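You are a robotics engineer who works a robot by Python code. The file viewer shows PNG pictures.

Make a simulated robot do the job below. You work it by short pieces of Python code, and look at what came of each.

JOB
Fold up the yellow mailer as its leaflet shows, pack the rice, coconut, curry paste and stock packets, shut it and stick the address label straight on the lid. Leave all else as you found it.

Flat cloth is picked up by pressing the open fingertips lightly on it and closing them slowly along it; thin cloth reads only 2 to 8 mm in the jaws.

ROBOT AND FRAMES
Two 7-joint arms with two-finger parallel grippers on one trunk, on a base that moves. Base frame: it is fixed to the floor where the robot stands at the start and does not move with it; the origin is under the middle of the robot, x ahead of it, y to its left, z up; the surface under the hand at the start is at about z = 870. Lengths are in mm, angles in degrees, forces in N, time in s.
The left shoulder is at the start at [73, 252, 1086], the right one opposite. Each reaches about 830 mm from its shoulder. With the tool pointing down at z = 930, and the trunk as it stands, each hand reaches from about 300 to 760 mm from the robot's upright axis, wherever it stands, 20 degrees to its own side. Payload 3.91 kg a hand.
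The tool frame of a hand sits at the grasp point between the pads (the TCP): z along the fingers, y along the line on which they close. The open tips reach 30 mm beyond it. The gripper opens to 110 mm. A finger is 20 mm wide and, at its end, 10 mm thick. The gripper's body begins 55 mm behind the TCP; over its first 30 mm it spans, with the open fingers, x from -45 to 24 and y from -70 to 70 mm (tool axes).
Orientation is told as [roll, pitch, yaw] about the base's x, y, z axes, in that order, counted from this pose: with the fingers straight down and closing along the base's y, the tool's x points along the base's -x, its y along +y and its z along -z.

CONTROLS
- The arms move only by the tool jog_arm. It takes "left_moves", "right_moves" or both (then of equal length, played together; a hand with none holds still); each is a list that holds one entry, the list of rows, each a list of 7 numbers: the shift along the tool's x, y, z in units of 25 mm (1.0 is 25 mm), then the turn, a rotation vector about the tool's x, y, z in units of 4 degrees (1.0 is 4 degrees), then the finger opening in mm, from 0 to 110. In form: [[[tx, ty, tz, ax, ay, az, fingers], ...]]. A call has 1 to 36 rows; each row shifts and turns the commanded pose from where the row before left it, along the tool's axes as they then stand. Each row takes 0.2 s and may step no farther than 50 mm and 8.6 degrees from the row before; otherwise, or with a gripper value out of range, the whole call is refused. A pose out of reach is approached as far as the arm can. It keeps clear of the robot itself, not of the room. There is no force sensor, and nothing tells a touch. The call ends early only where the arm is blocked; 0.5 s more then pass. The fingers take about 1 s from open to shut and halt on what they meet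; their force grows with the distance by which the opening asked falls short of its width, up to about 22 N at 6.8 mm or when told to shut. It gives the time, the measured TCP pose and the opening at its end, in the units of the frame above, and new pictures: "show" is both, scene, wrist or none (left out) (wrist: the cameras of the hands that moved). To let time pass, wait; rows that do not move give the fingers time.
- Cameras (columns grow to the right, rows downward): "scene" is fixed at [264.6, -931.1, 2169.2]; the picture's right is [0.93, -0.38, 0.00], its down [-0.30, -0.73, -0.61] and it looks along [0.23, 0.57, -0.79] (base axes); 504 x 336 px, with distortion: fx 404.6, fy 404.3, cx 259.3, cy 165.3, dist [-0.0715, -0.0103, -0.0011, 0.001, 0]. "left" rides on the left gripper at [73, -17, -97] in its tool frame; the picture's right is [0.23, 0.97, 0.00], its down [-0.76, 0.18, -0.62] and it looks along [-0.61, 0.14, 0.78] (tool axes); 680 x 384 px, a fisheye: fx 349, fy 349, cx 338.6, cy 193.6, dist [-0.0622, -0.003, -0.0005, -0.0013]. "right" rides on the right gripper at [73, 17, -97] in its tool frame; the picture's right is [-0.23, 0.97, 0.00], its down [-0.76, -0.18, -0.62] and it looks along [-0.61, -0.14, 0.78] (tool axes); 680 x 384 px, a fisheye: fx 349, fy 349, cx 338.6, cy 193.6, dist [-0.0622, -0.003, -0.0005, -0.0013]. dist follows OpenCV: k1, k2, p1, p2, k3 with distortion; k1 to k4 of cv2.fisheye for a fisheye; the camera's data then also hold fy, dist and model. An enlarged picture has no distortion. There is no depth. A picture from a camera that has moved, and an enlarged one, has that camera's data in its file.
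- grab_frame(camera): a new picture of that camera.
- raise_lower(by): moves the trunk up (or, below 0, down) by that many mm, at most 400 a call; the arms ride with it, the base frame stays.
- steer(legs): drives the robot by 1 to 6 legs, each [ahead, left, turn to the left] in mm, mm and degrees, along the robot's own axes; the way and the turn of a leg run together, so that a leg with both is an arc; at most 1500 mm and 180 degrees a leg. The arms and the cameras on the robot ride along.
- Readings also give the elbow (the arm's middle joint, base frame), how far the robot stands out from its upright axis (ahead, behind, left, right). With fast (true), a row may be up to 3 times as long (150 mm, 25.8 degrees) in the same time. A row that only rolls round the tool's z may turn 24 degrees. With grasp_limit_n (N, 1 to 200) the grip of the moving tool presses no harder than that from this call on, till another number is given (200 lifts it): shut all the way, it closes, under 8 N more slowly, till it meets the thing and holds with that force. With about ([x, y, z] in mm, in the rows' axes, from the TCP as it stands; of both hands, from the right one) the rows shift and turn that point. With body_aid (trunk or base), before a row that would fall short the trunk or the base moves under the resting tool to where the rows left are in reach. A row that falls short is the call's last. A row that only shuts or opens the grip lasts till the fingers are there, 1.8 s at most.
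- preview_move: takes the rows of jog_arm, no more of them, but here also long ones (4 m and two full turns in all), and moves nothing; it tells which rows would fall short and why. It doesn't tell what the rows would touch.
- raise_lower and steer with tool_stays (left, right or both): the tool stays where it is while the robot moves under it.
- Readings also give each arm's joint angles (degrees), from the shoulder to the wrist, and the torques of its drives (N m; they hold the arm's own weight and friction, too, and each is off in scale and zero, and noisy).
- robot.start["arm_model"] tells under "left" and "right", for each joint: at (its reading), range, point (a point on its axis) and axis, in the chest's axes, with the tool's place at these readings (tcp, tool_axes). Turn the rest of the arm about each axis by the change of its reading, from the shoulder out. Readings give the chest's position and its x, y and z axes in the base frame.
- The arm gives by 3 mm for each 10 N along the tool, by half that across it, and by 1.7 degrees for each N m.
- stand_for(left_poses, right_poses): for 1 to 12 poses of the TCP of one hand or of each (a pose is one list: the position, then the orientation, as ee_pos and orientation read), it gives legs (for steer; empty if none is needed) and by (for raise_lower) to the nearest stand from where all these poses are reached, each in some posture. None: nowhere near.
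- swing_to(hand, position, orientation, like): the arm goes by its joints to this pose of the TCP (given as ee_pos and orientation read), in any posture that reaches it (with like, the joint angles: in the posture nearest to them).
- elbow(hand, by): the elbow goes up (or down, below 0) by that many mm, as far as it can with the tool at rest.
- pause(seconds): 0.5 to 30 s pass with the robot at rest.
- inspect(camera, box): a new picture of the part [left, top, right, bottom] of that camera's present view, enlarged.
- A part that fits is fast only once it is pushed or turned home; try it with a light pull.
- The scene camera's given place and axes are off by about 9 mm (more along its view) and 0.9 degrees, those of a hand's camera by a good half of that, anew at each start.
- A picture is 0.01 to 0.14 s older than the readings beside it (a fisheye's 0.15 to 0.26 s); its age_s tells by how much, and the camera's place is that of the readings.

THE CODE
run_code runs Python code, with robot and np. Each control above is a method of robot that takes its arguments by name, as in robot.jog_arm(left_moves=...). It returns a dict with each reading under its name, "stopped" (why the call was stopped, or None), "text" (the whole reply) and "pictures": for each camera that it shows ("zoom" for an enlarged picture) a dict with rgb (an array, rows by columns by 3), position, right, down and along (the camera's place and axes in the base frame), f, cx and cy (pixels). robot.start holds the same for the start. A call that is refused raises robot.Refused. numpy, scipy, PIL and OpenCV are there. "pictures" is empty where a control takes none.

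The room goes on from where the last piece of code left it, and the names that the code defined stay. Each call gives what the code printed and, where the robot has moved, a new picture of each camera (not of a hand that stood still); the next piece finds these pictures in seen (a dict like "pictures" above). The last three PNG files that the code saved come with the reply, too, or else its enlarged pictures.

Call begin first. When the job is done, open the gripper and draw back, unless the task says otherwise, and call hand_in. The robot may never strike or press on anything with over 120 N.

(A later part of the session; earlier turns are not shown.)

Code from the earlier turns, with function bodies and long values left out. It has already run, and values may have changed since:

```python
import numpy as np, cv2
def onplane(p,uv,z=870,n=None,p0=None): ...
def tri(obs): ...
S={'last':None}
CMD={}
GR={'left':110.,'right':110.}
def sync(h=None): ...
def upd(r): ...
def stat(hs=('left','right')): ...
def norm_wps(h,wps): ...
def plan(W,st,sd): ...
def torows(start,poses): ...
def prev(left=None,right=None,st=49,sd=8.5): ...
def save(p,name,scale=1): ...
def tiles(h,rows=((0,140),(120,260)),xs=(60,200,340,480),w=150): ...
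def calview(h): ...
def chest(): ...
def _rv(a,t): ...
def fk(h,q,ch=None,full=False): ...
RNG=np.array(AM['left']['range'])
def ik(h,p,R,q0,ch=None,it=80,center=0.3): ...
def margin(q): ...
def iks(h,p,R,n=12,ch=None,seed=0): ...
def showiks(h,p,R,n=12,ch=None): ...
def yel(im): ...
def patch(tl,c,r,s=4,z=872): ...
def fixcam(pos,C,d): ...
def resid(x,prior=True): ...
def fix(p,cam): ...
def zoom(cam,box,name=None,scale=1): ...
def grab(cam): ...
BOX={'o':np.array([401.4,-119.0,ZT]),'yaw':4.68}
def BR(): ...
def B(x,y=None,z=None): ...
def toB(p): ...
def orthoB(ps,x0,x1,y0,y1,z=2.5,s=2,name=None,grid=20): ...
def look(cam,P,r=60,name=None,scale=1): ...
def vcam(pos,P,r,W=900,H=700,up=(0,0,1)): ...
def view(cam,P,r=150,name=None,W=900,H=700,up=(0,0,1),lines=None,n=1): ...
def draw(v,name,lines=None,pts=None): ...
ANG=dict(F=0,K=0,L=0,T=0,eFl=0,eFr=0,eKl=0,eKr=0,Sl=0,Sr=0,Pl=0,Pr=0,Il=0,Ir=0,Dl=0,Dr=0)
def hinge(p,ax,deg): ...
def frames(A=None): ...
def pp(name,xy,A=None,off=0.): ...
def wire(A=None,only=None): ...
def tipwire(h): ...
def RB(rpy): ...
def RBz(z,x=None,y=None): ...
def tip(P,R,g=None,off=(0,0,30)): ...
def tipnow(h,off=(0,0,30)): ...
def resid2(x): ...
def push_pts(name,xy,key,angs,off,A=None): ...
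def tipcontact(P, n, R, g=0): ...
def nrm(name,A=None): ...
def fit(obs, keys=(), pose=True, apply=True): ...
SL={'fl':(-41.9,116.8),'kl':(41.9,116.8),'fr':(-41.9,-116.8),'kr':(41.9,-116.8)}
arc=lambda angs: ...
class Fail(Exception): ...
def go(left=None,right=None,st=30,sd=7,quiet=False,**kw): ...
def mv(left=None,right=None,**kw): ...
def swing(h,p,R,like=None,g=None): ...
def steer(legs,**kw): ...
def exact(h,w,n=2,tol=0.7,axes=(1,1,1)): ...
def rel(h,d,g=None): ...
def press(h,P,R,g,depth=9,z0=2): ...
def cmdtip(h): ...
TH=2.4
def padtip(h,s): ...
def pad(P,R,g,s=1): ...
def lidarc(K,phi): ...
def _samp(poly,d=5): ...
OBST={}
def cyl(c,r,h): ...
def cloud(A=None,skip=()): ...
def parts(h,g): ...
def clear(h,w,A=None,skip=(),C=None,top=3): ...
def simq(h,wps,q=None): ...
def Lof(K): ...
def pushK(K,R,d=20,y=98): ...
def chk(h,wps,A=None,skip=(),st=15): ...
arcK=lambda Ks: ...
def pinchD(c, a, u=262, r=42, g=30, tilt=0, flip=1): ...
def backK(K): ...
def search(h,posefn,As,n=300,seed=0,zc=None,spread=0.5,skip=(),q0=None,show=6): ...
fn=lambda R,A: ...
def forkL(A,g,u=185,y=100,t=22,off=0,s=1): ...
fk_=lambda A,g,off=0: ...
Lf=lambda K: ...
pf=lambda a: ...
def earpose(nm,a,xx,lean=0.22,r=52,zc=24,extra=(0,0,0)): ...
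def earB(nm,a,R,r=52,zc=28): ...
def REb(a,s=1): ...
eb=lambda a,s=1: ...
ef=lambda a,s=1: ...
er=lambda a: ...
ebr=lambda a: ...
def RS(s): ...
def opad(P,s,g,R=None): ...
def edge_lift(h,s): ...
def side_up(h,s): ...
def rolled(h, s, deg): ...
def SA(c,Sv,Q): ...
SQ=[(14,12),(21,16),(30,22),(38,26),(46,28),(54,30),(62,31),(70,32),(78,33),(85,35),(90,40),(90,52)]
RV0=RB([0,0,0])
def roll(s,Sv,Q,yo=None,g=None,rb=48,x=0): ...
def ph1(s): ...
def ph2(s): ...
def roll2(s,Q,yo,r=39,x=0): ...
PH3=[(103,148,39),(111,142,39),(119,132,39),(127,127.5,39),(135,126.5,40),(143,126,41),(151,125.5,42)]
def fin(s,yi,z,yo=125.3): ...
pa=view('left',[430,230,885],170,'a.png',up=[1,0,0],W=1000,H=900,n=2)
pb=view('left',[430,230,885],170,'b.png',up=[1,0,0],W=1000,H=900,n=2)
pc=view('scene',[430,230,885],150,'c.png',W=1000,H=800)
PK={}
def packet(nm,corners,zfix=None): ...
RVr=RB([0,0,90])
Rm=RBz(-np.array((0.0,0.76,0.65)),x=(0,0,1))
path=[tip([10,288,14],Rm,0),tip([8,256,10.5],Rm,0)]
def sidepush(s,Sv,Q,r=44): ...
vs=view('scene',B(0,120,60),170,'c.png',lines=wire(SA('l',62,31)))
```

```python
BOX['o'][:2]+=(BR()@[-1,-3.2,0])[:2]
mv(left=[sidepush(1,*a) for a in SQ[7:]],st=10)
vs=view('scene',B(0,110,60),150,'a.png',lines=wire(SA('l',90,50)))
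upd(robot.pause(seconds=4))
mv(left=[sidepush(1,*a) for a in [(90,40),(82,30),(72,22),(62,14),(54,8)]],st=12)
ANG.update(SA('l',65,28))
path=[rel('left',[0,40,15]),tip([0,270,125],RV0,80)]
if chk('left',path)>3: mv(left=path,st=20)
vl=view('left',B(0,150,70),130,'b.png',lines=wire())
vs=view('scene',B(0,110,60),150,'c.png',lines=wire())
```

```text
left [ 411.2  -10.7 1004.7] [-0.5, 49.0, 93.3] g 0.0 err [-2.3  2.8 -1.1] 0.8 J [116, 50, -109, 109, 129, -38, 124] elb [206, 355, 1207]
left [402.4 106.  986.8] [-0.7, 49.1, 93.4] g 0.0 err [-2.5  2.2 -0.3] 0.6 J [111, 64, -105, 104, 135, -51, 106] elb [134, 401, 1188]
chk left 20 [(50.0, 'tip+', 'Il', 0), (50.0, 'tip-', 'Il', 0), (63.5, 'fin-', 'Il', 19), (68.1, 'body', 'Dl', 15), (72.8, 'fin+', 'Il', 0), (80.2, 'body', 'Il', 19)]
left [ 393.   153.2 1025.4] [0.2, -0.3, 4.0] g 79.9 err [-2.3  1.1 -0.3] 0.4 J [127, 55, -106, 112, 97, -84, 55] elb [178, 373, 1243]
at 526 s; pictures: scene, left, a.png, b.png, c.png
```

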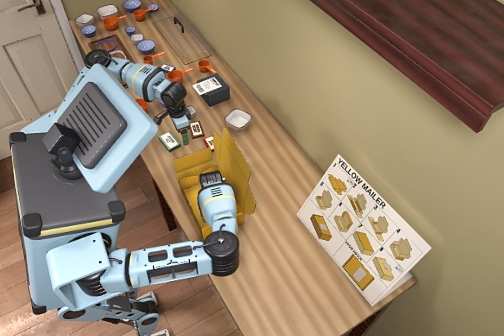

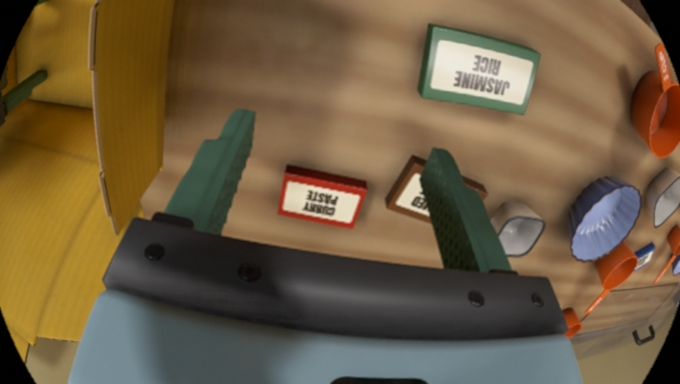

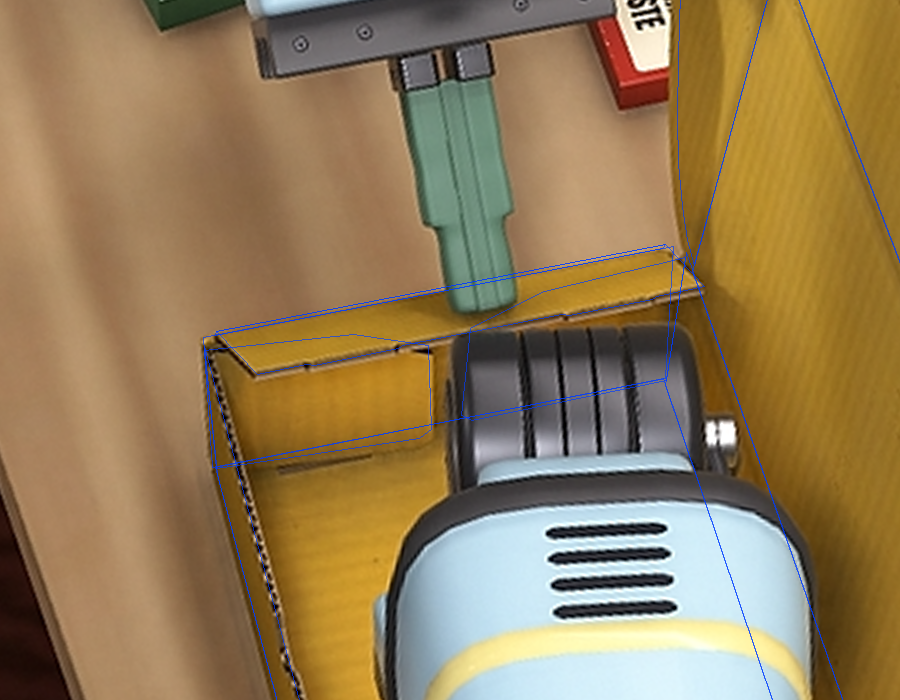

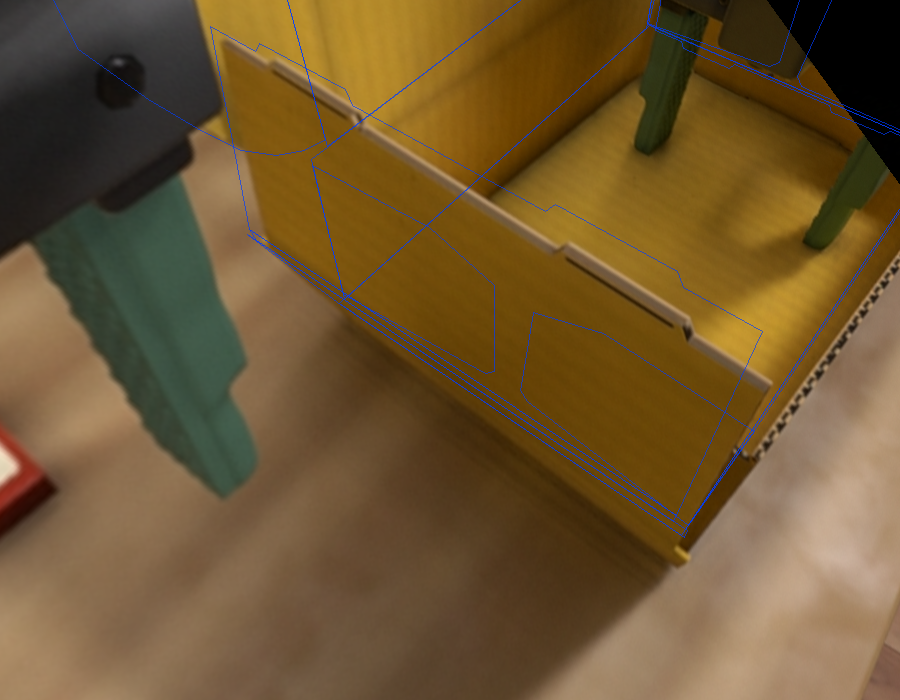

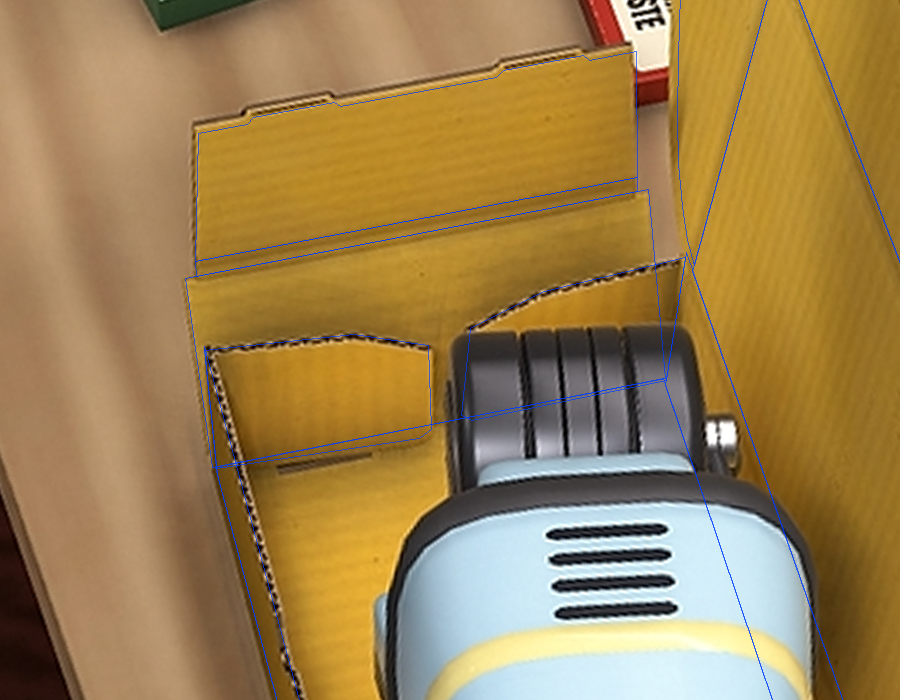

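```python
w=ph1(1)[0]; path=[(w[0]+BR()@[0,18,0],w[1],80)]
if chk('left',path)>3:
    mv(left=path,st=15); mv(left=ph1(1)+ph2(1)[:1],st=10)
    vs=view('scene',B(0,100,60),130,'a.png',lines=wire({'Sl':90,'Pl':85,'Il':12}))
    vl=view('left',B(0,100,60),110,'b.png',lines=wire({'Sl':90,'Pl':85,'Il':12}))
```

```text
chk left 4 [(15.2, 'fin-', 'Il', 3), (15.9, 'tip-', 'Il', 3), (49.5, 'tip-', 'Pl', 3), (59.1, 'body', 'Il', 3), (62.1, 'block', 'Dl', 3), (77.5, 'body', 'Dl', 3)]
left [ 395.3  101.4 1023.1] [0.4, -0.1, 4.2] g 79.9 err [-3.7 -1.2 -0.3] 0.4 J [126, 48, -106, 112, 98, -82, 62] elb [208, 343, 1248]
left [404.2  -2.8 976.1] [-0.1, 0.0, 4.0] g 70.4 err [-2.5 -0.1  0.6] 0.2 J [119, 31, -106, 106, 94, -76, 74] elb [273, 269, 1237]
at 531 s; pictures: scene, left, a.png, b.png
```

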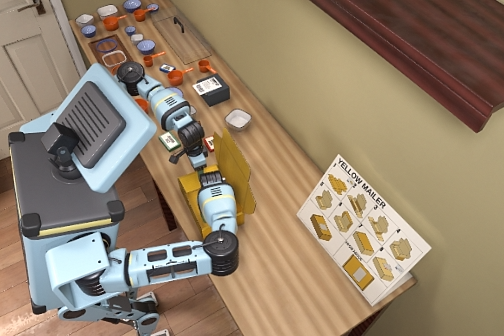

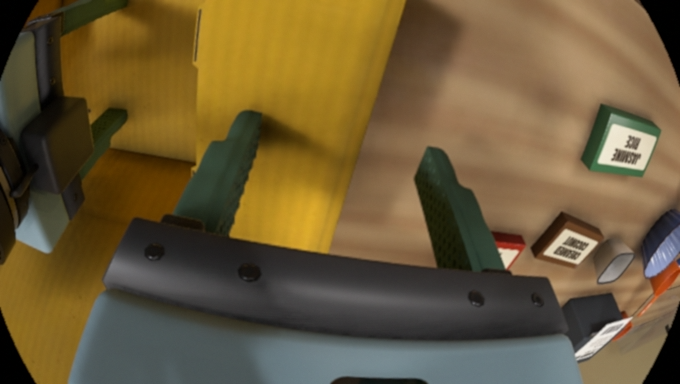

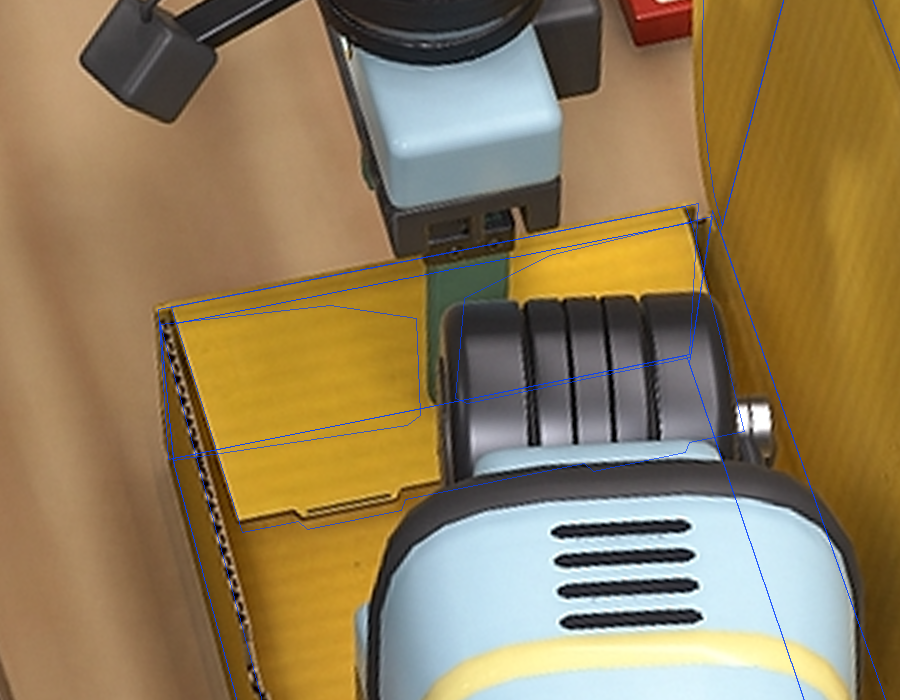

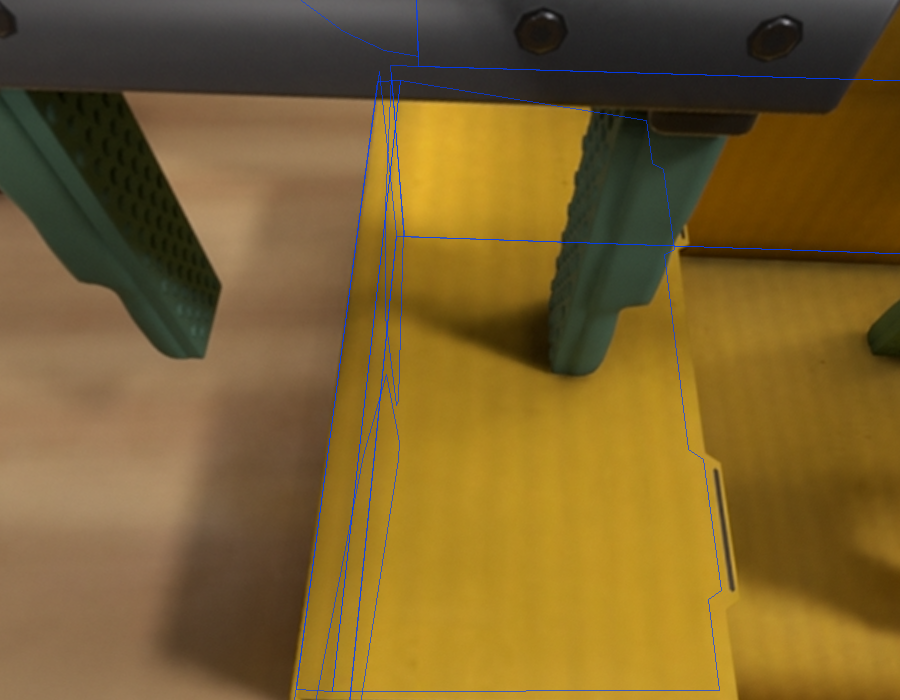

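```python
mv(left=[roll2(1,*a) for a in PH3[:-1]]+[fin(1,92,36,127),fin(1,91,27,127),fin(1,89,18,127),fin(1,88,11,127)],st=5); print(padtip('left',1),padtip('left',-1),S['last']['left_joint torques'])
vl=view('left',B(0,105,25),80,'a.png')
go(left=[fin(1,93,11,125.5),fin(1,98,11.5,125.3),fin(1,103,12),fin(1,108,12.5),fin(1,112,13),fin(1,115,13)],st=3); print(padtip('left',1),padtip('left',-1),S['last']['left_joint torques'])
go(left=[(None,None,0),(None,None,0),(None,None,0)]); print(padtip('left',1),padtip('left',-1),S['last']['left_joint torques'])
vl=view('left',B(0,105,25),80,'b.png')
vs=view('scene',B(0,100,50),130,'c.png')
```

```text
left [404.8 -10.  911.7] [-0.2, -0.2, 3.9] g 38.9 err [-2.5 -0.1  0. ] 0.4 J [114, 28, -110, 104, 88, -71, 75] elb [285, 258, 1200]
[ -2.24 126.97  10.93] [-2.45 88.07 11.07] [15.71, -0.14, 7.11, -0.85, -0.28, -0.29, -0.06]
left [404.5   1.6 913.1] [-0.9, -0.2, 4.1] g 13.4 err [-1.8 -1.1 -0.6] 0.9 J [114, 30, -110, 105, 88, -70, 74] elb [280, 268, 1202]
[ -1.78 125.45  12.3 ] [ -1.81 112.05  12.51] [17.57, 2.04, 7.15, -1.87, -0.63, -1.39, -0.05]
left [405.7   2.7 913.1] [0.3, -0.1, 4.2] g 8.7 err [-0.6  0.  -0.6] 0.3 J [115, 30, -111, 105, 88, -72, 74] elb [279, 268, 1199]
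[ -0.57 124.73  12.42] [ -0.57 116.03  12.38] [17.05, -0.39, 8.61, -0.3, 0.02, 0.15, -0.02]
at 537 s; pictures: scene, left, a.png, b.png, c.png
```

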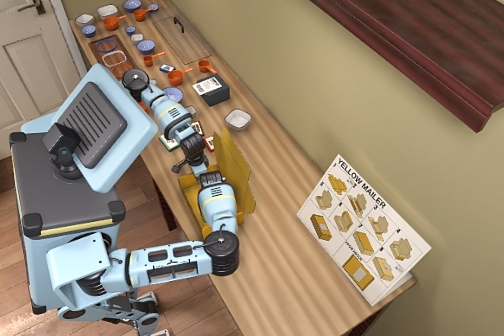

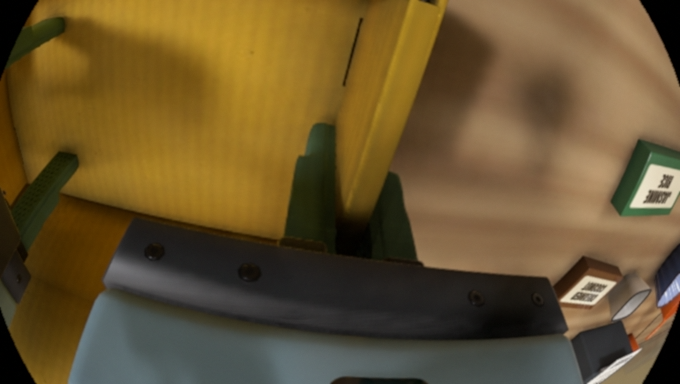

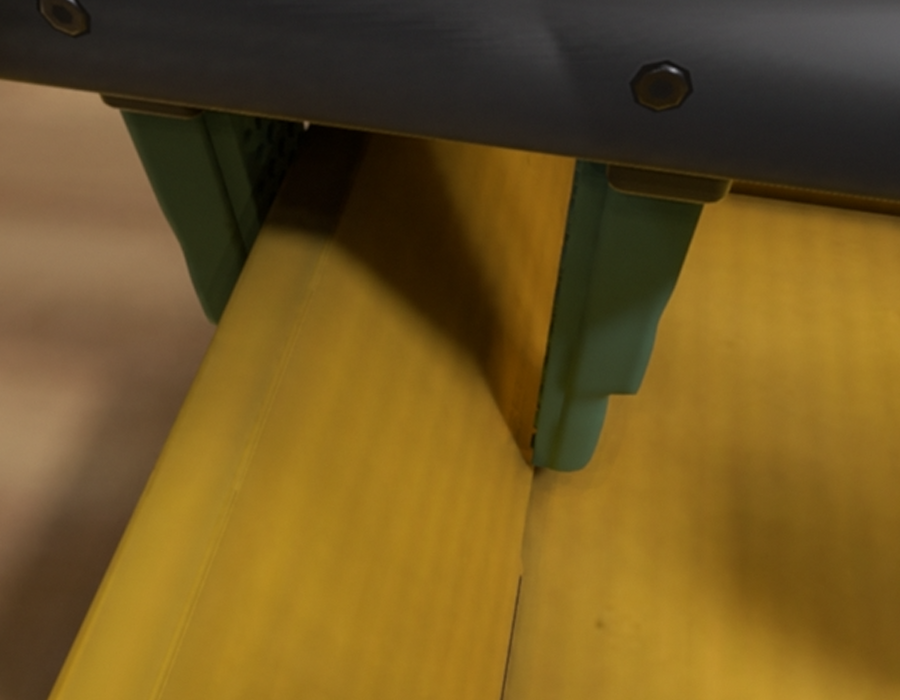

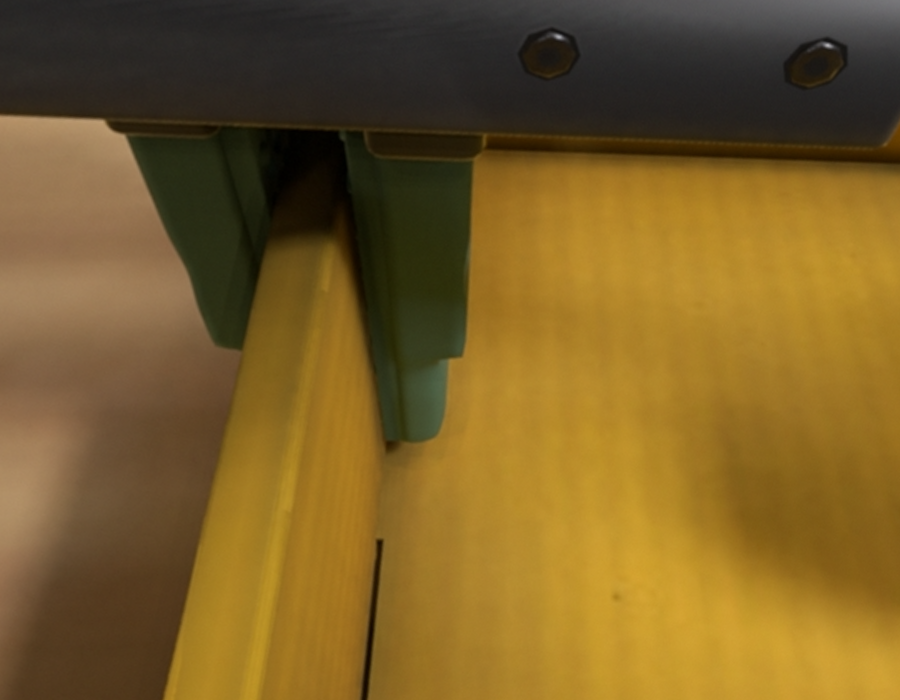

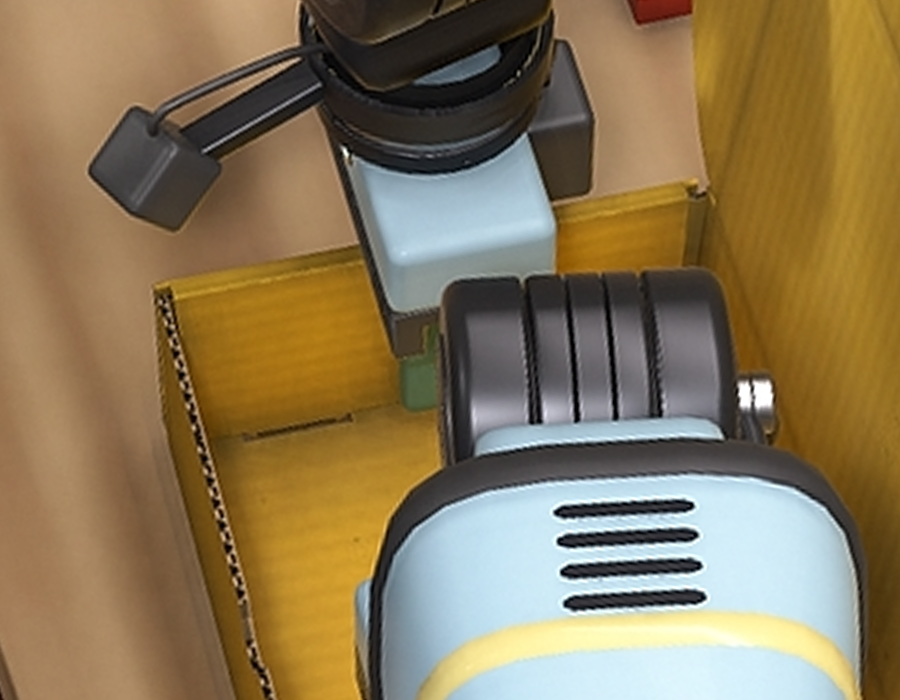

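```python
upd(robot.pause(seconds=2)); sync()
print(stat() if callable(stat) else stat)
GR['left']=9
go(left=[(None,None,14),(None,None,20),(None,None,32)])
go(left=[rel('left',[0,0,40],32)])
go(left=[rel('left',[0,0,45],32)])
print(tipnow('left'))
```

```text
left [405.7   2.7 913.1] [0.3, -0.1, 4.2] g 8.7 err [0. 0. 0.] 0.0 J [115, 30, -111, 105, 88, -72, 74] elb [279, 268, 1199]
right [ 416.6 -166.4  903.1] [0.0, -0.1, 94.1] g 79.7 err [0. 0. 0.] 0.0 J [108, 20, -104, 98, 85, -76, -10] elb [353, -460, 1171]
None
left [405.8   2.6 913.2] [0.3, -0.3, 4.2] g 31.9 err [ 0.1 -0.1  0.1] 0.2 J [115, 30, -111, 105, 88, -71, 75] elb [281, 266, 1203]
left [403.8   3.1 954.7] [0.3, -0.4, 4.1] g 31.9 err [-1.9  0.4  1.6] 0.3 J [118, 31, -108, 107, 92, -74, 74] elb [272, 268, 1227]
left [403.2   5.1 999.4] [0.3, -0.3, 4.1] g 31.9 err [-2.5  2.4  1.3] 0.2 J [122, 32, -105, 108, 96, -79, 73] elb [267, 278, 1248]
[ -2.78 122.96  98.7 ]
at 543 s; pictures: scene, left
```

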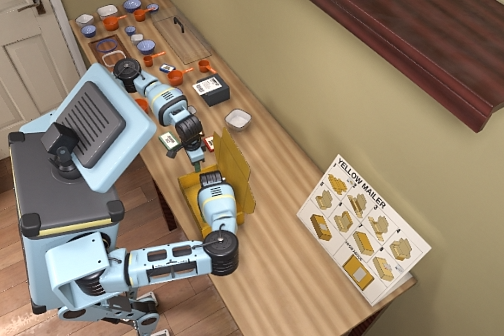

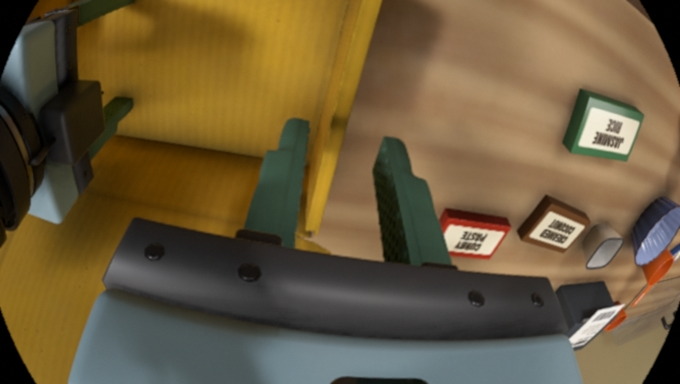

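```python
ANG.update(Sl=90,Pl=90,Il=90,eKl=90,eFl=90)
go(left=[tip((0,119.5,92),RV0,0)])
exact('left',tip((0,119.5,84),RV0,0))
print(tipnow('left'))
v=view('left',B((20,120,60)),90,'a.png')
go(left=[rel('left',[0,0,-12],0)],st=6)
print(tipnow('left'))
upd(robot.pause(seconds=1))
go(left=[rel('left',[0,0,30],0)])
go(left=[tip((0,60,130),RV0,60)])
v2=view('left',B((0,117,20)),110,'b.png',lines=wire(only=['base','Sl','Il']))
```

```text
left [403.4   3.5 994.7] [-0.3, -0.2, 4.1] g 0.1 err [-3.   1.5  2. ] 0.4 J [121, 32, -105, 107, 96, -78, 73] elb [269, 278, 1242]
left tip [ -0.47 118.07  83.9 ] err [-0.47 -1.42 -0.1 ]
[ -0.47 118.07  83.9 ]
left [405.6   1.3 974.9] [-0.1, -0.3, 4.1] g 0.1 err [-2.4  0.8  3.2] 0.3 J [120, 31, -107, 106, 94, -76, 73] elb [275, 268, 1234]
[ -0.66 118.79  74.2 ]
left [ 404.9    1.  1003.1] [-0.1, -0.2, 4.1] g 0.1 err [-3.1  0.5  1.4] 0.2 J [122, 32, -105, 107, 97, -79, 73] elb [267, 273, 1250]
left [ 409.1  -55.6 1029.9] [0.0, -0.3, 4.1] g 60.1 err [-1.6  1.7 -0.8] 0.3 J [124, 23, -102, 102, 101, -81, 77] elb [289, 226, 1264]
at 548 s; pictures: scene, left, a.png, b.png
```

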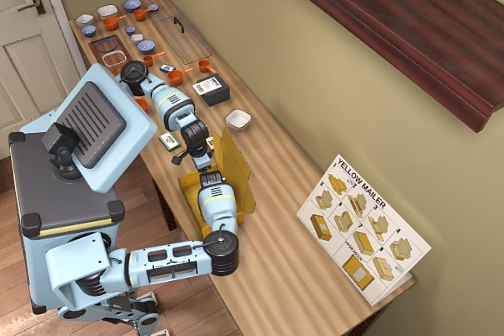

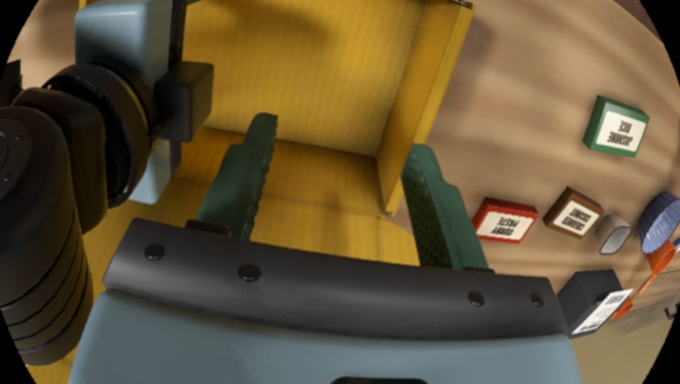

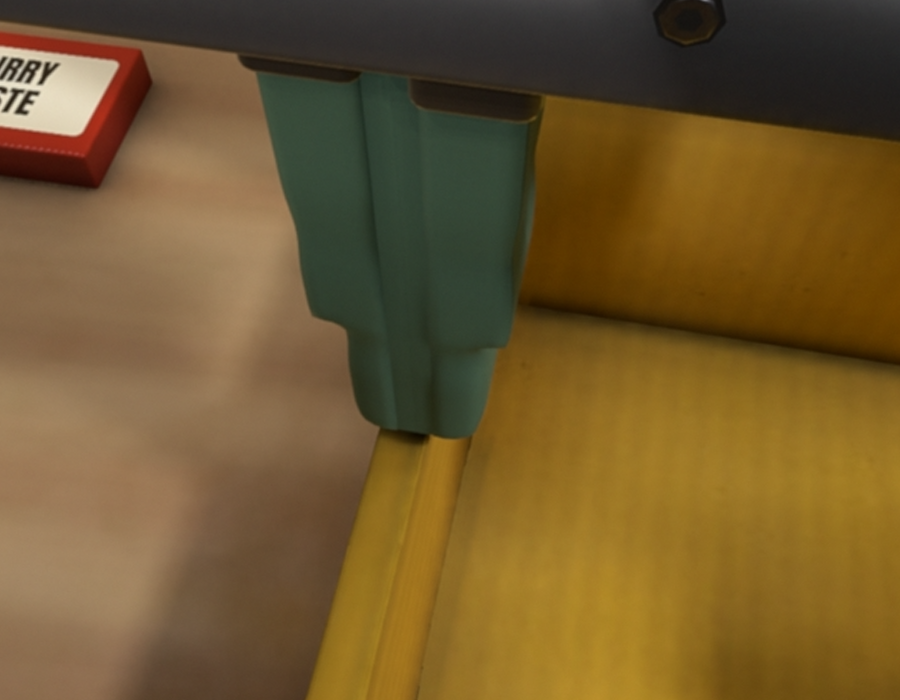

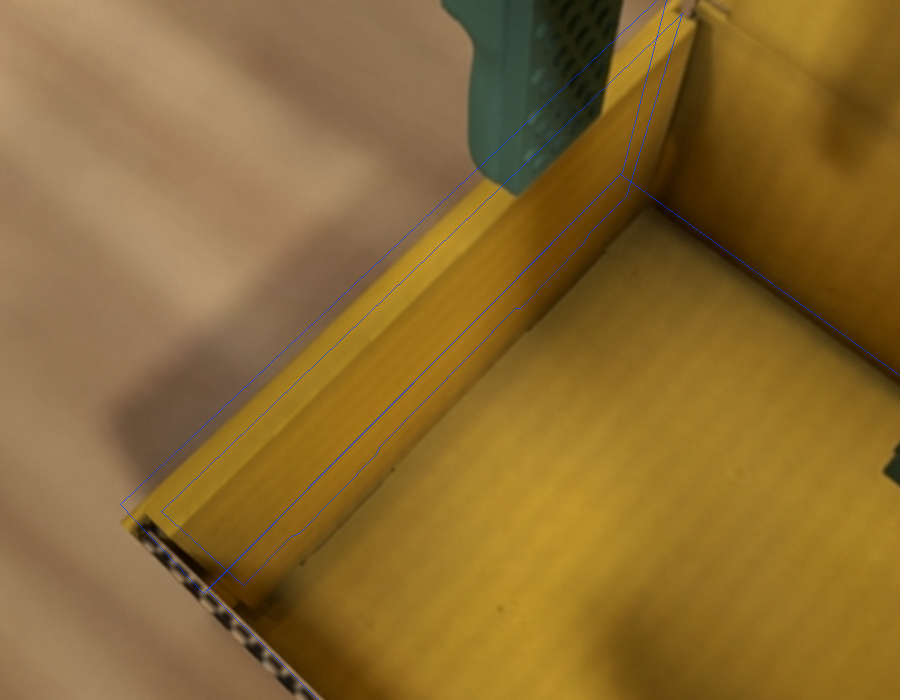

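```python
go(right=[rel('right',[0,0,25])],st=12)
go(right=[tip((-3,-55,130),RVr,80)])
upd(robot.pause(seconds=0.5))
v2=view('left',B((0,117,20)),110,'b.png')
v3=view('right',B((0,-20,20)),170,'c.png',n=2)
v4=view('scene',B((0,0,80)),260,'a.png',lines=wire())
```

```text
right [ 417.1 -168.6  917.8] [0.0, -0.2, 94.1] g 79.8 err [  0.5  -2.2 -10.3] 0.1 J [109, 20, -103, 99, 86, -77, -10] elb [355, -461, 1179]
right [ 415.5 -174.  1021.7] [-0.1, -0.2, 94.2] g 79.8 err [-0.7 -1.8 -9. ] 0.2 J [118, 22, -96, 102, 96, -85, -11] elb [349, -478, 1233]
at 551 s; pictures: scene, right, b.png, c.png, a.png
```

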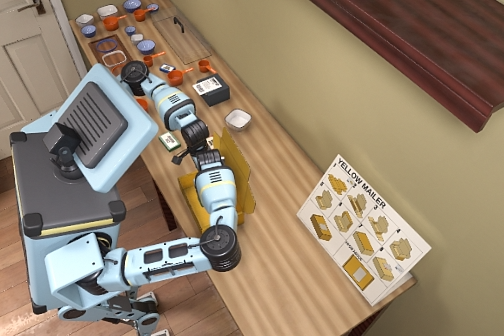

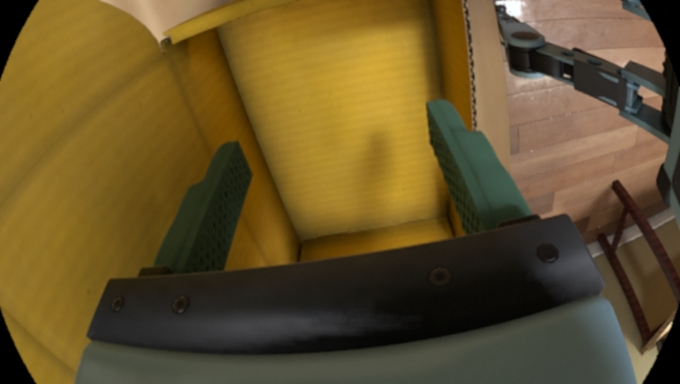

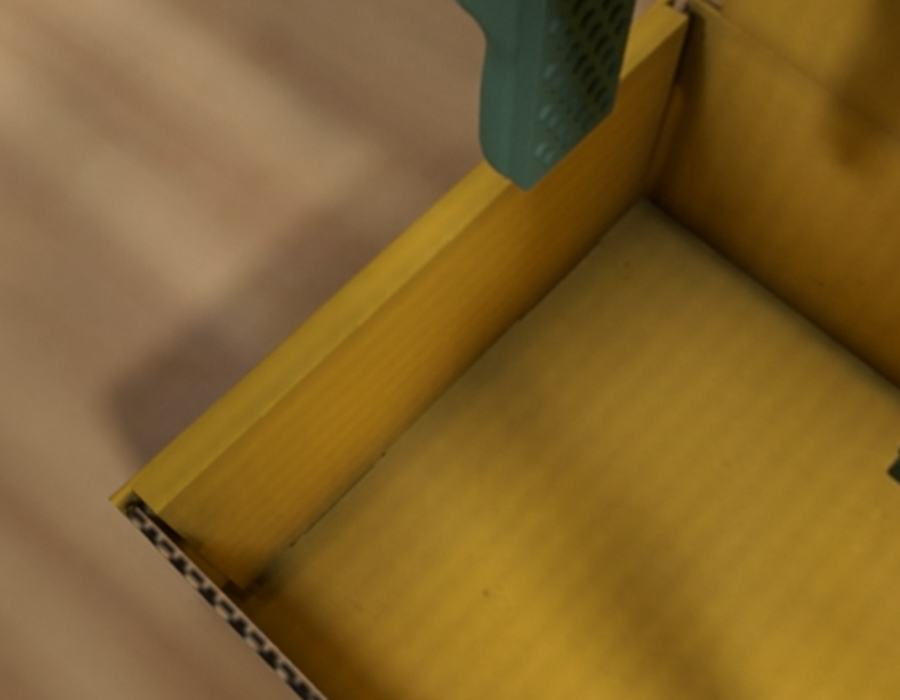

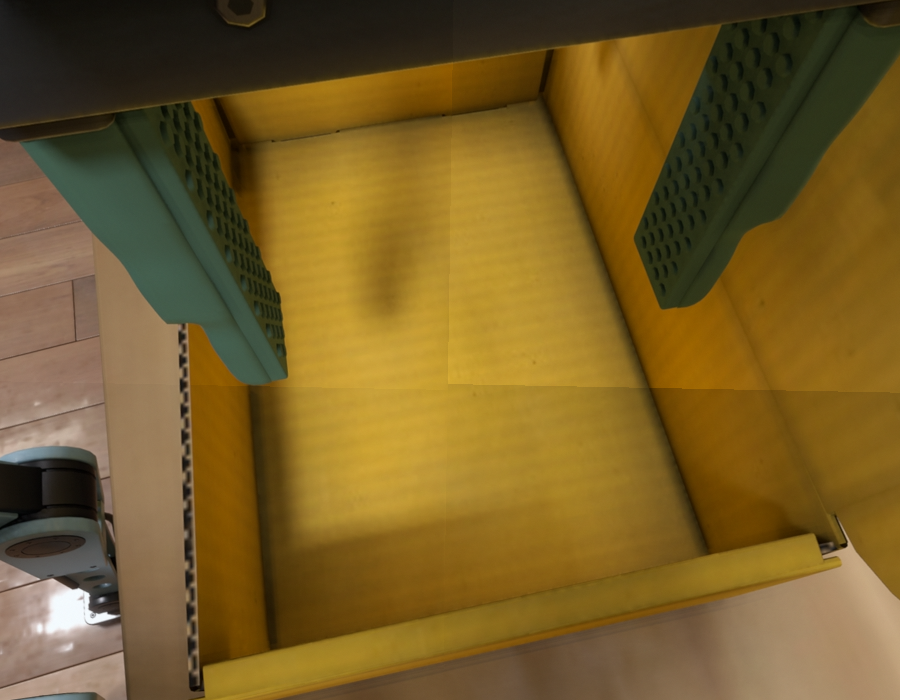

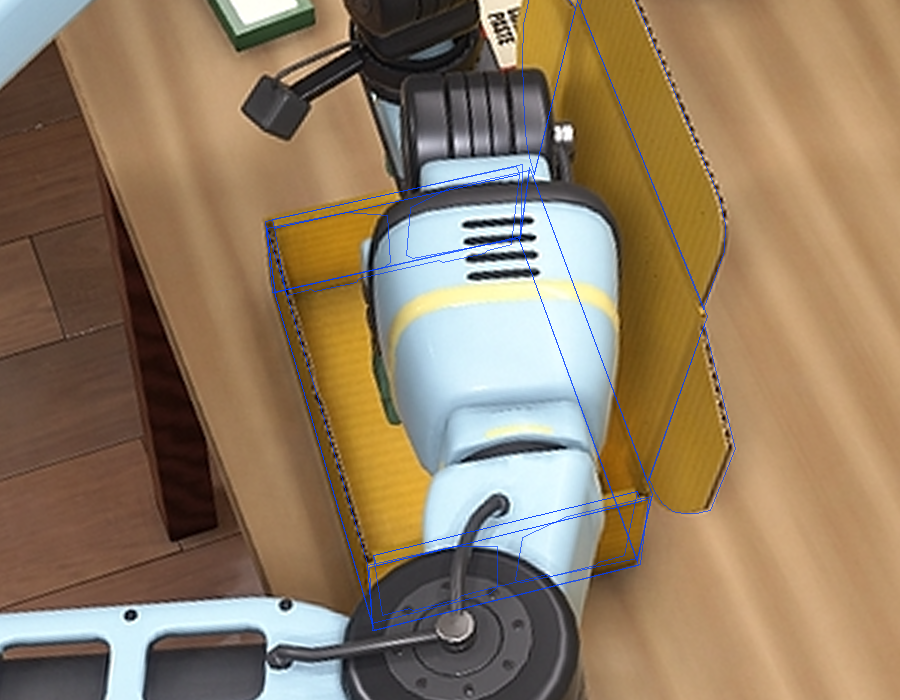

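```python
sync(); print(RNG.tolist()); print(chest()[0], fk('left',S['last']['left_joint angles'],full=True)[2][:2], fk('right',S['last']['right_joint angles'],full=True)[2][:2]); print(BOX,ANG)
def pinchT(s,A=None,r=35,y=85,g=30,tilt=0,camup=1):
    # s=+1 from the left, -1 from the right
    M=frames(A)['T'][:3,:3]; u=M[:,0]; yv=M[:,1]
    z=-s*yv*np.cos(np.radians(tilt))-u*np.sin(np.radians(tilt))
    R=RBz(z,x=u*camup)
    return tip(pp('T',(307.5+r,s*y),A)[0],R,g)
for h,s in (('right',-1),('left',1)):
    for tilt in (0,25,45):
        for cu in (1,-1):
            w=pinchT(s,tilt=tilt,camup=cu); print(h,tilt,cu,np.round(w[0]),clear(h,w)); showiks(h,w[0],w[1])
```

```text
[[-66.0, 170.0], [-23.0, 147.0], [-147.0, 147.0], [2.0, 144.0], [-164.0, 164.0], [-115.0, 115.0], [-172.0, 172.0]]
[  -9.4 -152.6 1199.2] [[  -4.95   30.3  1192.16]
 [ -10.42  100.08 1192.16]] [[  23.48 -332.57 1192.16]
 [  28.95 -402.36 1192.16]]
{'o': array([ 415.12, -117.16,  870.7 ]), 'yaw': 4.2} {'F': 89, 'K': 86.5, 'L': -4.5, 'T': 0, 'eFl': 90, 'eFr': 90, 'eKl': 90, 'eKr': 90, 'Sl': 90, 'Sr': 90, 'Pl': 90, 'Pr': 90, 'Il': 90, 'Ir': 90, 'Dl': -1, 'Dr': 0}
right 0 1 [ 534. -224. 1133.] [(13.8, 'tip-', 'T'), (13.8, 'tip+', 'T'), (15.3, 'block', 'Dr'), (15.6, 'fin-', 'T'), (15.6, 'fin+', 'T')]
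   [104  45 -90  82   0  52 -89] m 57 elb [ 300. -595. 1164.] wr [ 548. -413. 1133.]
   [ 81  39 -51  82 -35  59 -65] m 56 elb [ 290. -572. 1071.] wr [ 548. -413. 1133.]
   [ 72  31 -34  82 -51  66 -57] m 49 elb [ 286. -541. 1030.] wr [ 548. -413. 1133.]
   [ 68  25 -23  82 119 -73 128] m 42 elb [ 284. -511. 1006.] wr [ 548. -413. 1133.]
   [ 127   39 -128   82 -146  -58   69] m 18 elb [ 311. -572. 1252.] wr [ 548. -413. 1133.]
right 0 -1 [ 534. -224. 1133.] [(13.8, 'tip+', 'T'), (13.8, 'tip-', 'T'), (15.6, 'fin+', 'T'), (15.6, 'fin-', 'T'), (23.8, 'cam', 'Dr')]
   [104  45 -90  82   0  52  91] m 57 elb [ 300. -595. 1163.] wr [ 548. -413. 1133.]
   [ 73  33 -37  82 -49  65 122] m 50 elb [ 287. -546. 1036.] wr [ 548. -413. 1133.]
   [ 66  19 -15  82 111 -78 -49] m 37 elb [ 283. -485.  991.] wr [ 548. -413. 1133.]
   [ 127   39 -127   82 -146  -58 -111] m 18 elb [ 311. -572. 1250.] wr [ 548. -413. 1133.]
   [-52 142  50  82  36  59  68] m 5 elb [ 311. -569. 1256.] wr [ 548. -413. 1133.]
right 25 1 [ 535. -221. 1145.] [(13.8, 'tip-', 'T'), (13.8, 'tip+', 'T'), (14.4, 'fin+', 'T'), (14.4, 'fin-', 'T'), (39.2, 'fin-', 'L')]
   [113  41 -89  79 -29  60 -62] m 55 elb [ 313. -577. 1206.] wr [ 559. -392. 1225.]
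   [ 94  36 -56  79 -55  72 -48] m 43 elb [ 318. -557. 1126.] wr [ 559. -392. 1225.]
   [ 88  32 -44  79 117 -78 136] m 36 elb [ 319. -540. 1100.] wr [ 559. -392. 1225.]
   [ 144  -21  143   79   98  107 -122] m 2 elb [ 299. -277. 1344.] wr [ 559. -392. 1225.]
   [ 143  -21  143   79  -82 -107   58] m 2 elb [ 299. -276. 1344.] wr [ 559. -392. 1225.]
right 25 -1 [ 535. -221. 1145.] [(13.8, 'tip+', 'T'), (13.8, 'tip-', 'T'), (14.4, 'fin-', 'T'), (14.4, 'fin+', 'T'), (39.2, 'fin+', 'L')]
   [115  41 -92  79 -27  60 117] m 55 elb [ 313. -577. 1213.] wr [ 559. -392. 1225.]
   [ 95  37 -58  79 -54  71 132] m 40 elb [ 317. -560. 1131.] wr [ 559. -392. 1225.]
   [ 86  30 -39  79 112 -81 -43] m 34 elb [ 320. -529. 1087.] wr [ 559. -392. 1225.]
   [ 143   29 -142   79 -158  -59  -95] m 5 elb [ 304. -529. 1333.] wr [ 559. -392. 1225.]
   [-47 143  59  79  -1  56 100] m 4 elb [ 308. -562. 1283.] wr [ 559. -392. 1225.]
   [144 -21 143  79  98 107  58] m 2 elb [ 299. -277. 1345.] wr [ 559. -392. 1225.]
   [ 143  -22  143   79  -82 -107 -122] m 1 elb [ 299. -276. 1343.] wr [ 559. -392. 1225.]
right 45 1 [ 536. -215. 1154.] [(13.8, 'tip+', 'T'), (13.8, 'tip-', 'T'), (13.8, 'fin+', 'T'), (13.8, 'fin-', 'T'), (49.2, 'fin-', 'L')]
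   [112  33 -75  74 -56  79 -44] m 36 elb [ 334. -537. 1207.] wr [ 564. -347. 1287.]
   [108  32 -68  74 120 -82 138] m 33 elb [ 337. -532. 1191.] wr [ 564. -347. 1287.]
right 45 -1 [ 536. -215. 1154.] [(13.8, 'tip+', 'T'), (13.8, 'tip-', 'T'), (13.8, 'fin-', 'T'), (13.8, 'fin+', 'T'), (49.2, 'fin+', 'L')]
   [123  34 -95  74 -41  71 129] m 43 elb [ 327. -541. 1254.] wr [ 564. -347. 1287.]
   [104  31 -61  74 115 -85 -40] m 30 elb [ 339. -526. 1174.] wr [ 564. -347. 1287.]
   [-55 146  83  74 141 -71 -52] m 1 elb [ 325. -541. 1260.] wr [ 564. -347. 1287.]
left 0 1 [ 517.    6. 1133.] [(13.8, 'tip-', 'T'), (13.8, 'tip+', 'T'), (15.3, 'block', 'Dl'), (15.6, 'fin-', 'T'), (15.6, 'fin+', 'T')]
   [104  45 -90  81   0  54 -89] m 57 elb [ 228.  332. 1163.] wr [ 503.  195. 1133.]
   [ 81  38 -51  81 -35  60 -66] m 55 elb [ 222.  308. 1072.] wr [ 503.  195. 1133.]
   [ 73  31 -35  81 -50  67 -57] m 48 elb [ 223.  278. 1033.] wr [ 503.  195. 1133.]
   [ 69  24 -23  81 119 -74 128] m 41 elb [ 226.  246. 1007.] wr [ 503.  195. 1133.]
   [ 127   39 -128   81 -146  -60   69] m 18 elb [ 242.  310. 1252.] wr [ 503.  195. 1133.]
left 0 -1 [ 517.    6. 1133.] [(13.8, 'tip+', 'T'), (13.8, 'tip-', 'T'), (15.6, 'fin+', 'T'), (15.6, 'fin-', 'T'), (23.8, 'cam', 'Dl')]
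   [104  45 -90  81   0  54  92] m 57 elb [ 228.  332. 1163.] wr [ 503.  195. 1133.]
   [ 74  33 -37  81 -48  66 122] m 49 elb [ 223.  283. 1038.] wr [ 503.  195. 1133.]
   [ 67  19 -15  81 112 -79 -50] m 36 elb [229. 222. 993.] wr [ 503.  195. 1133.]
   [ 127   39 -127   81 -147  -59 -110] m 17 elb [ 242.  311. 1250.] wr [ 503.  195. 1133.]
   [-52 142  50  81  35  60  68] m 5 elb [ 243.  308. 1255.] wr [ 503.  195. 1133.]
left 25 1 [ 519.    3. 1145.] [(13.8, 'tip+', 'T'), (13.8, 'tip-', 'T'), (14.4, 'fin+', 'T'), (14.4, 'fin-', 'T'), (39.2, 'fin+', 'L')]
   [113  41 -89  78 -29  62 -62] m 53 elb [ 244.  317. 1206.] wr [ 517.  175. 1225.]
   [ 94  36 -56  78 -54  73 -49] m 42 elb [ 251.  298. 1129.] wr [ 517.  175. 1225.]
   [ 88  32 -44  78 117 -79 135] m 36 elb [ 255.  281. 1101.] wr [ 517.  175. 1225.]
   [ 143  -21  143   78   98  108 -122] m 2 elb [ 277.   21. 1343.] wr [ 517.  175. 1225.]
   [ 143  -21  142   78  -82 -108   58] m 2 elb [ 277.   20. 1342.] wr [ 517.  175. 1225.]
left 25 -1 [ 519.    3. 1145.] [(13.8, 'tip-', 'T'), (13.8, 'tip+', 'T'), (14.4, 'fin-', 'T'), (14.4, 'fin+', 'T'), (39.2, 'fin+', 'L')]
   [115  41 -91  78 -27  61 116] m 54 elb [ 243.  317. 1212.] wr [ 517.  175. 1225.]
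   [ 95  37 -58  78 -53  72 131] m 41 elb [ 250.  300. 1133.] wr [ 517.  175. 1225.]
   [ 86  30 -39  78 113 -82 -44] m 33 elb [ 257.  271. 1089.] wr [ 517.  175. 1225.]
   [ 143   29 -142   78 -158  -60  -95] m 5 elb [ 243.  268. 1332.] wr [ 517.  175. 1225.]
   [-48 143  59  78  -1  57  99] m 4 elb [ 241.  301. 1282.] wr [ 517.  175. 1225.]
   [143 -21 143  78  97 107  58] m 2 elb [ 277.   22. 1343.] wr [ 517.  175. 1225.]
   [ 143  -21  142   78  -82 -108 -122] m 2 elb [ 277.   20. 1342.] wr [ 517.  175. 1225.]
left 45 1 [ 520.   -3. 1154.] [(13.8, 'tip+', 'T'), (13.8, 'tip-', 'T'), (13.8, 'fin+', 'T'), (13.8, 'fin-', 'T'), (49.2, 'fin+', 'L')]
   [112  33 -76  74 -55  79 -45] m 36 elb [ 270.  281. 1209.] wr [ 529.  132. 1287.]
   [108  32 -68  74 120 -83 137] m 32 elb [ 274.  276. 1191.] wr [ 529.  132. 1287.]
left 45 -1 [ 520.   -3. 1154.] [(13.8, 'tip-', 'T'), (13.8, 'tip+', 'T'), (13.8, 'fin-', 'T'), (13.8, 'fin+', 'T'), (49.2, 'fin-', 'L')]
   [123  34 -94  74 -41  72 128] m 43 elb [ 262.  283. 1253.] wr [ 529.  132. 1287.]
   [105  31 -62  74 115 -86 -42] m 29 elb [ 277.  270. 1176.] wr [ 529.  132. 1287.]
   [-55 146  83  74 141 -71 -53] m 1 elb [ 261.  283. 1259.] wr [ 529.  132. 1287.]
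at 551 s; pictures: none, as the robot has not moved
```

```python
def pushD(s,a,u=250,r=45,tilt=35,off=0,A=None,g=0):
    c='Dl' if s>0 else 'Dr'; A=dict(A or {}); A[c]=a
    M=frames(A)['L'][:3,:3]; uu=M[:,0]; yv=M[:,1]
    z=-s*yv*np.cos(np.radians(tilt))-uu*np.sin(np.radians(tilt)); R=RBz(z,x=uu)
    n=-frames(A)[c][:3,2]
    P=pp(c,(u,s*(112.5+r)),A)[0]+n*(TH/2+off)
    # support point of closed tip against -n
    Rb=BR().T@R
    cs=np.array([(x,y*(g/2+10),30) for x in(-10,10) for y in(-1,1)])@Rb.T
    d=cs@n; k=d<d.min()+0.5; q=cs[k].mean(0)
    return (B(P-q),R,g)
for a in (0,20,45,70,90,110,125):
    w=pushD(1,a); print(a,np.round(toB(w[0]+w[1]@[0,0,30])),clear('left',w,{'Dl':a}))
for a in (0,125):
    w=pushD(1,a); showiks('left',w[0],w[1])
def swingsim(h,q1,n=12,A=None):
    q0=np.array(S['last'][h+'_joint angles'],float) if not isinstance(h,tuple) else h[1]; h=h if not isinstance(h,tuple) else h[0]
    C=cloud(A)
    for t in np.linspace(0,1,n):
        P,T=fk(h,q0+(np.array(q1)-q0)*t); print(np.round(toB(P+T@[0,0,30])),sorted(clear(h,(P,T,GR[h]),C=C))[:2])
for T in (0,50,103):
    for cu in (1,-1):
        w=pinchT(1,{'T':T},camup=cu); print(T,cu,np.round(ik('left',w[0],w[1],[104,45,-90,81,0,54,-89*cu])[0]))
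```

```text
0 [109. 157. 169.] [(-0.0, 'tip+', 'Dl'), (10.0, 'tip-', 'Dl'), (-1.2, 'fin+', 'Dl'), (10.0, 'fin-', 'Dl'), (52.0, 'body', 'Dl')]
20 [ 92. 161. 163.] [(0.8, 'tip+', 'Dl'), (9.6, 'tip-', 'Dl'), (6.5, 'fin+', 'Dl'), (17.6, 'fin-', 'Dl'), (53.3, 'body', 'Dl')]
45 [ 76. 151. 165.] [(1.4, 'tip+', 'Dl'), (7.3, 'tip-', 'Dl'), (14.0, 'fin+', 'Dl'), (23.9, 'fin-', 'Dl'), (55.6, 'fin-', 'L')]
70 [ 65. 135. 167.] [(1.6, 'tip+', 'Dl'), (4.2, 'tip-', 'Dl'), (20.9, 'fin+', 'Dl'), (25.7, 'fin-', 'Dl'), (42.8, 'fin-', 'L')]
90 [ 52. 119. 169.] [(0.9, 'tip-', 'Dl'), (0.9, 'tip+', 'Dl'), (23.7, 'fin+', 'Dl'), (23.7, 'fin-', 'Dl'), (38.6, 'fin-', 'L')]
110 [ 44. 104. 170.] [(1.6, 'tip-', 'Dl'), (4.2, 'tip+', 'Dl'), (20.9, 'fin-', 'Dl'), (25.7, 'fin+', 'Dl'), (38.6, 'fin-', 'L')]
125 [ 49.  93. 169.] [(1.6, 'tip-', 'Dl'), (6.1, 'tip+', 'Dl'), (17.1, 'fin-', 'Dl'), (25.2, 'fin+', 'Dl'), (32.4, 'fin-', 'L')]
   [107  45 -89  76 -39  69 -68] m 46 elb [ 227.  335. 1177.] wr [ 516.  229. 1165.]
   [ 92  43 -63  76 -56  78 -59] m 37 elb [ 226.  325. 1122.] wr [ 516.  229. 1165.]
   [ 85  39 -50  76 116 -83 124] m 32 elb [ 228.  312. 1093.] wr [ 516.  229. 1165.]
   [ 133  -17  136   76   91  104 -132] m 6 elb [ 303.   50. 1297.] wr [ 516.  229. 1165.]
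   [ 133  -17  136   76  -89 -105   48] m 6 elb [ 303.   49. 1296.] wr [ 516.  229. 1165.]
   [107  48 -90  95 -44  56 -56] m 49 elb [ 215.  346. 1179.] wr [ 462.  161. 1165.]
   [ 84  43 -56  95 -65  71 -44] m 44 elb [ 213.  326. 1089.] wr [ 462.  161. 1165.]
   [ 81  42 -52  95 112 -73 137] m 35 elb [ 213.  321. 1078.] wr [ 462.  161. 1165.]
0 1 [ 97.  44. -78.  81. -10.  54. -81.]
0 -1 [ 99.  45. -83.  81.  -7.  54.  96.]
50 1 [  77.   42.  -51.   89.  -34.   56. -115.]
50 -1 [ 92.  48. -74.  89. -14.  51.  50.]
103 1 [  56.   16.   -8.   91.  -74.   82. -151.]
103 -1 [ 82.  47. -65.  91. -22.  51.  -0.]
at 551 s; pictures: none, as the robot has not moved
```

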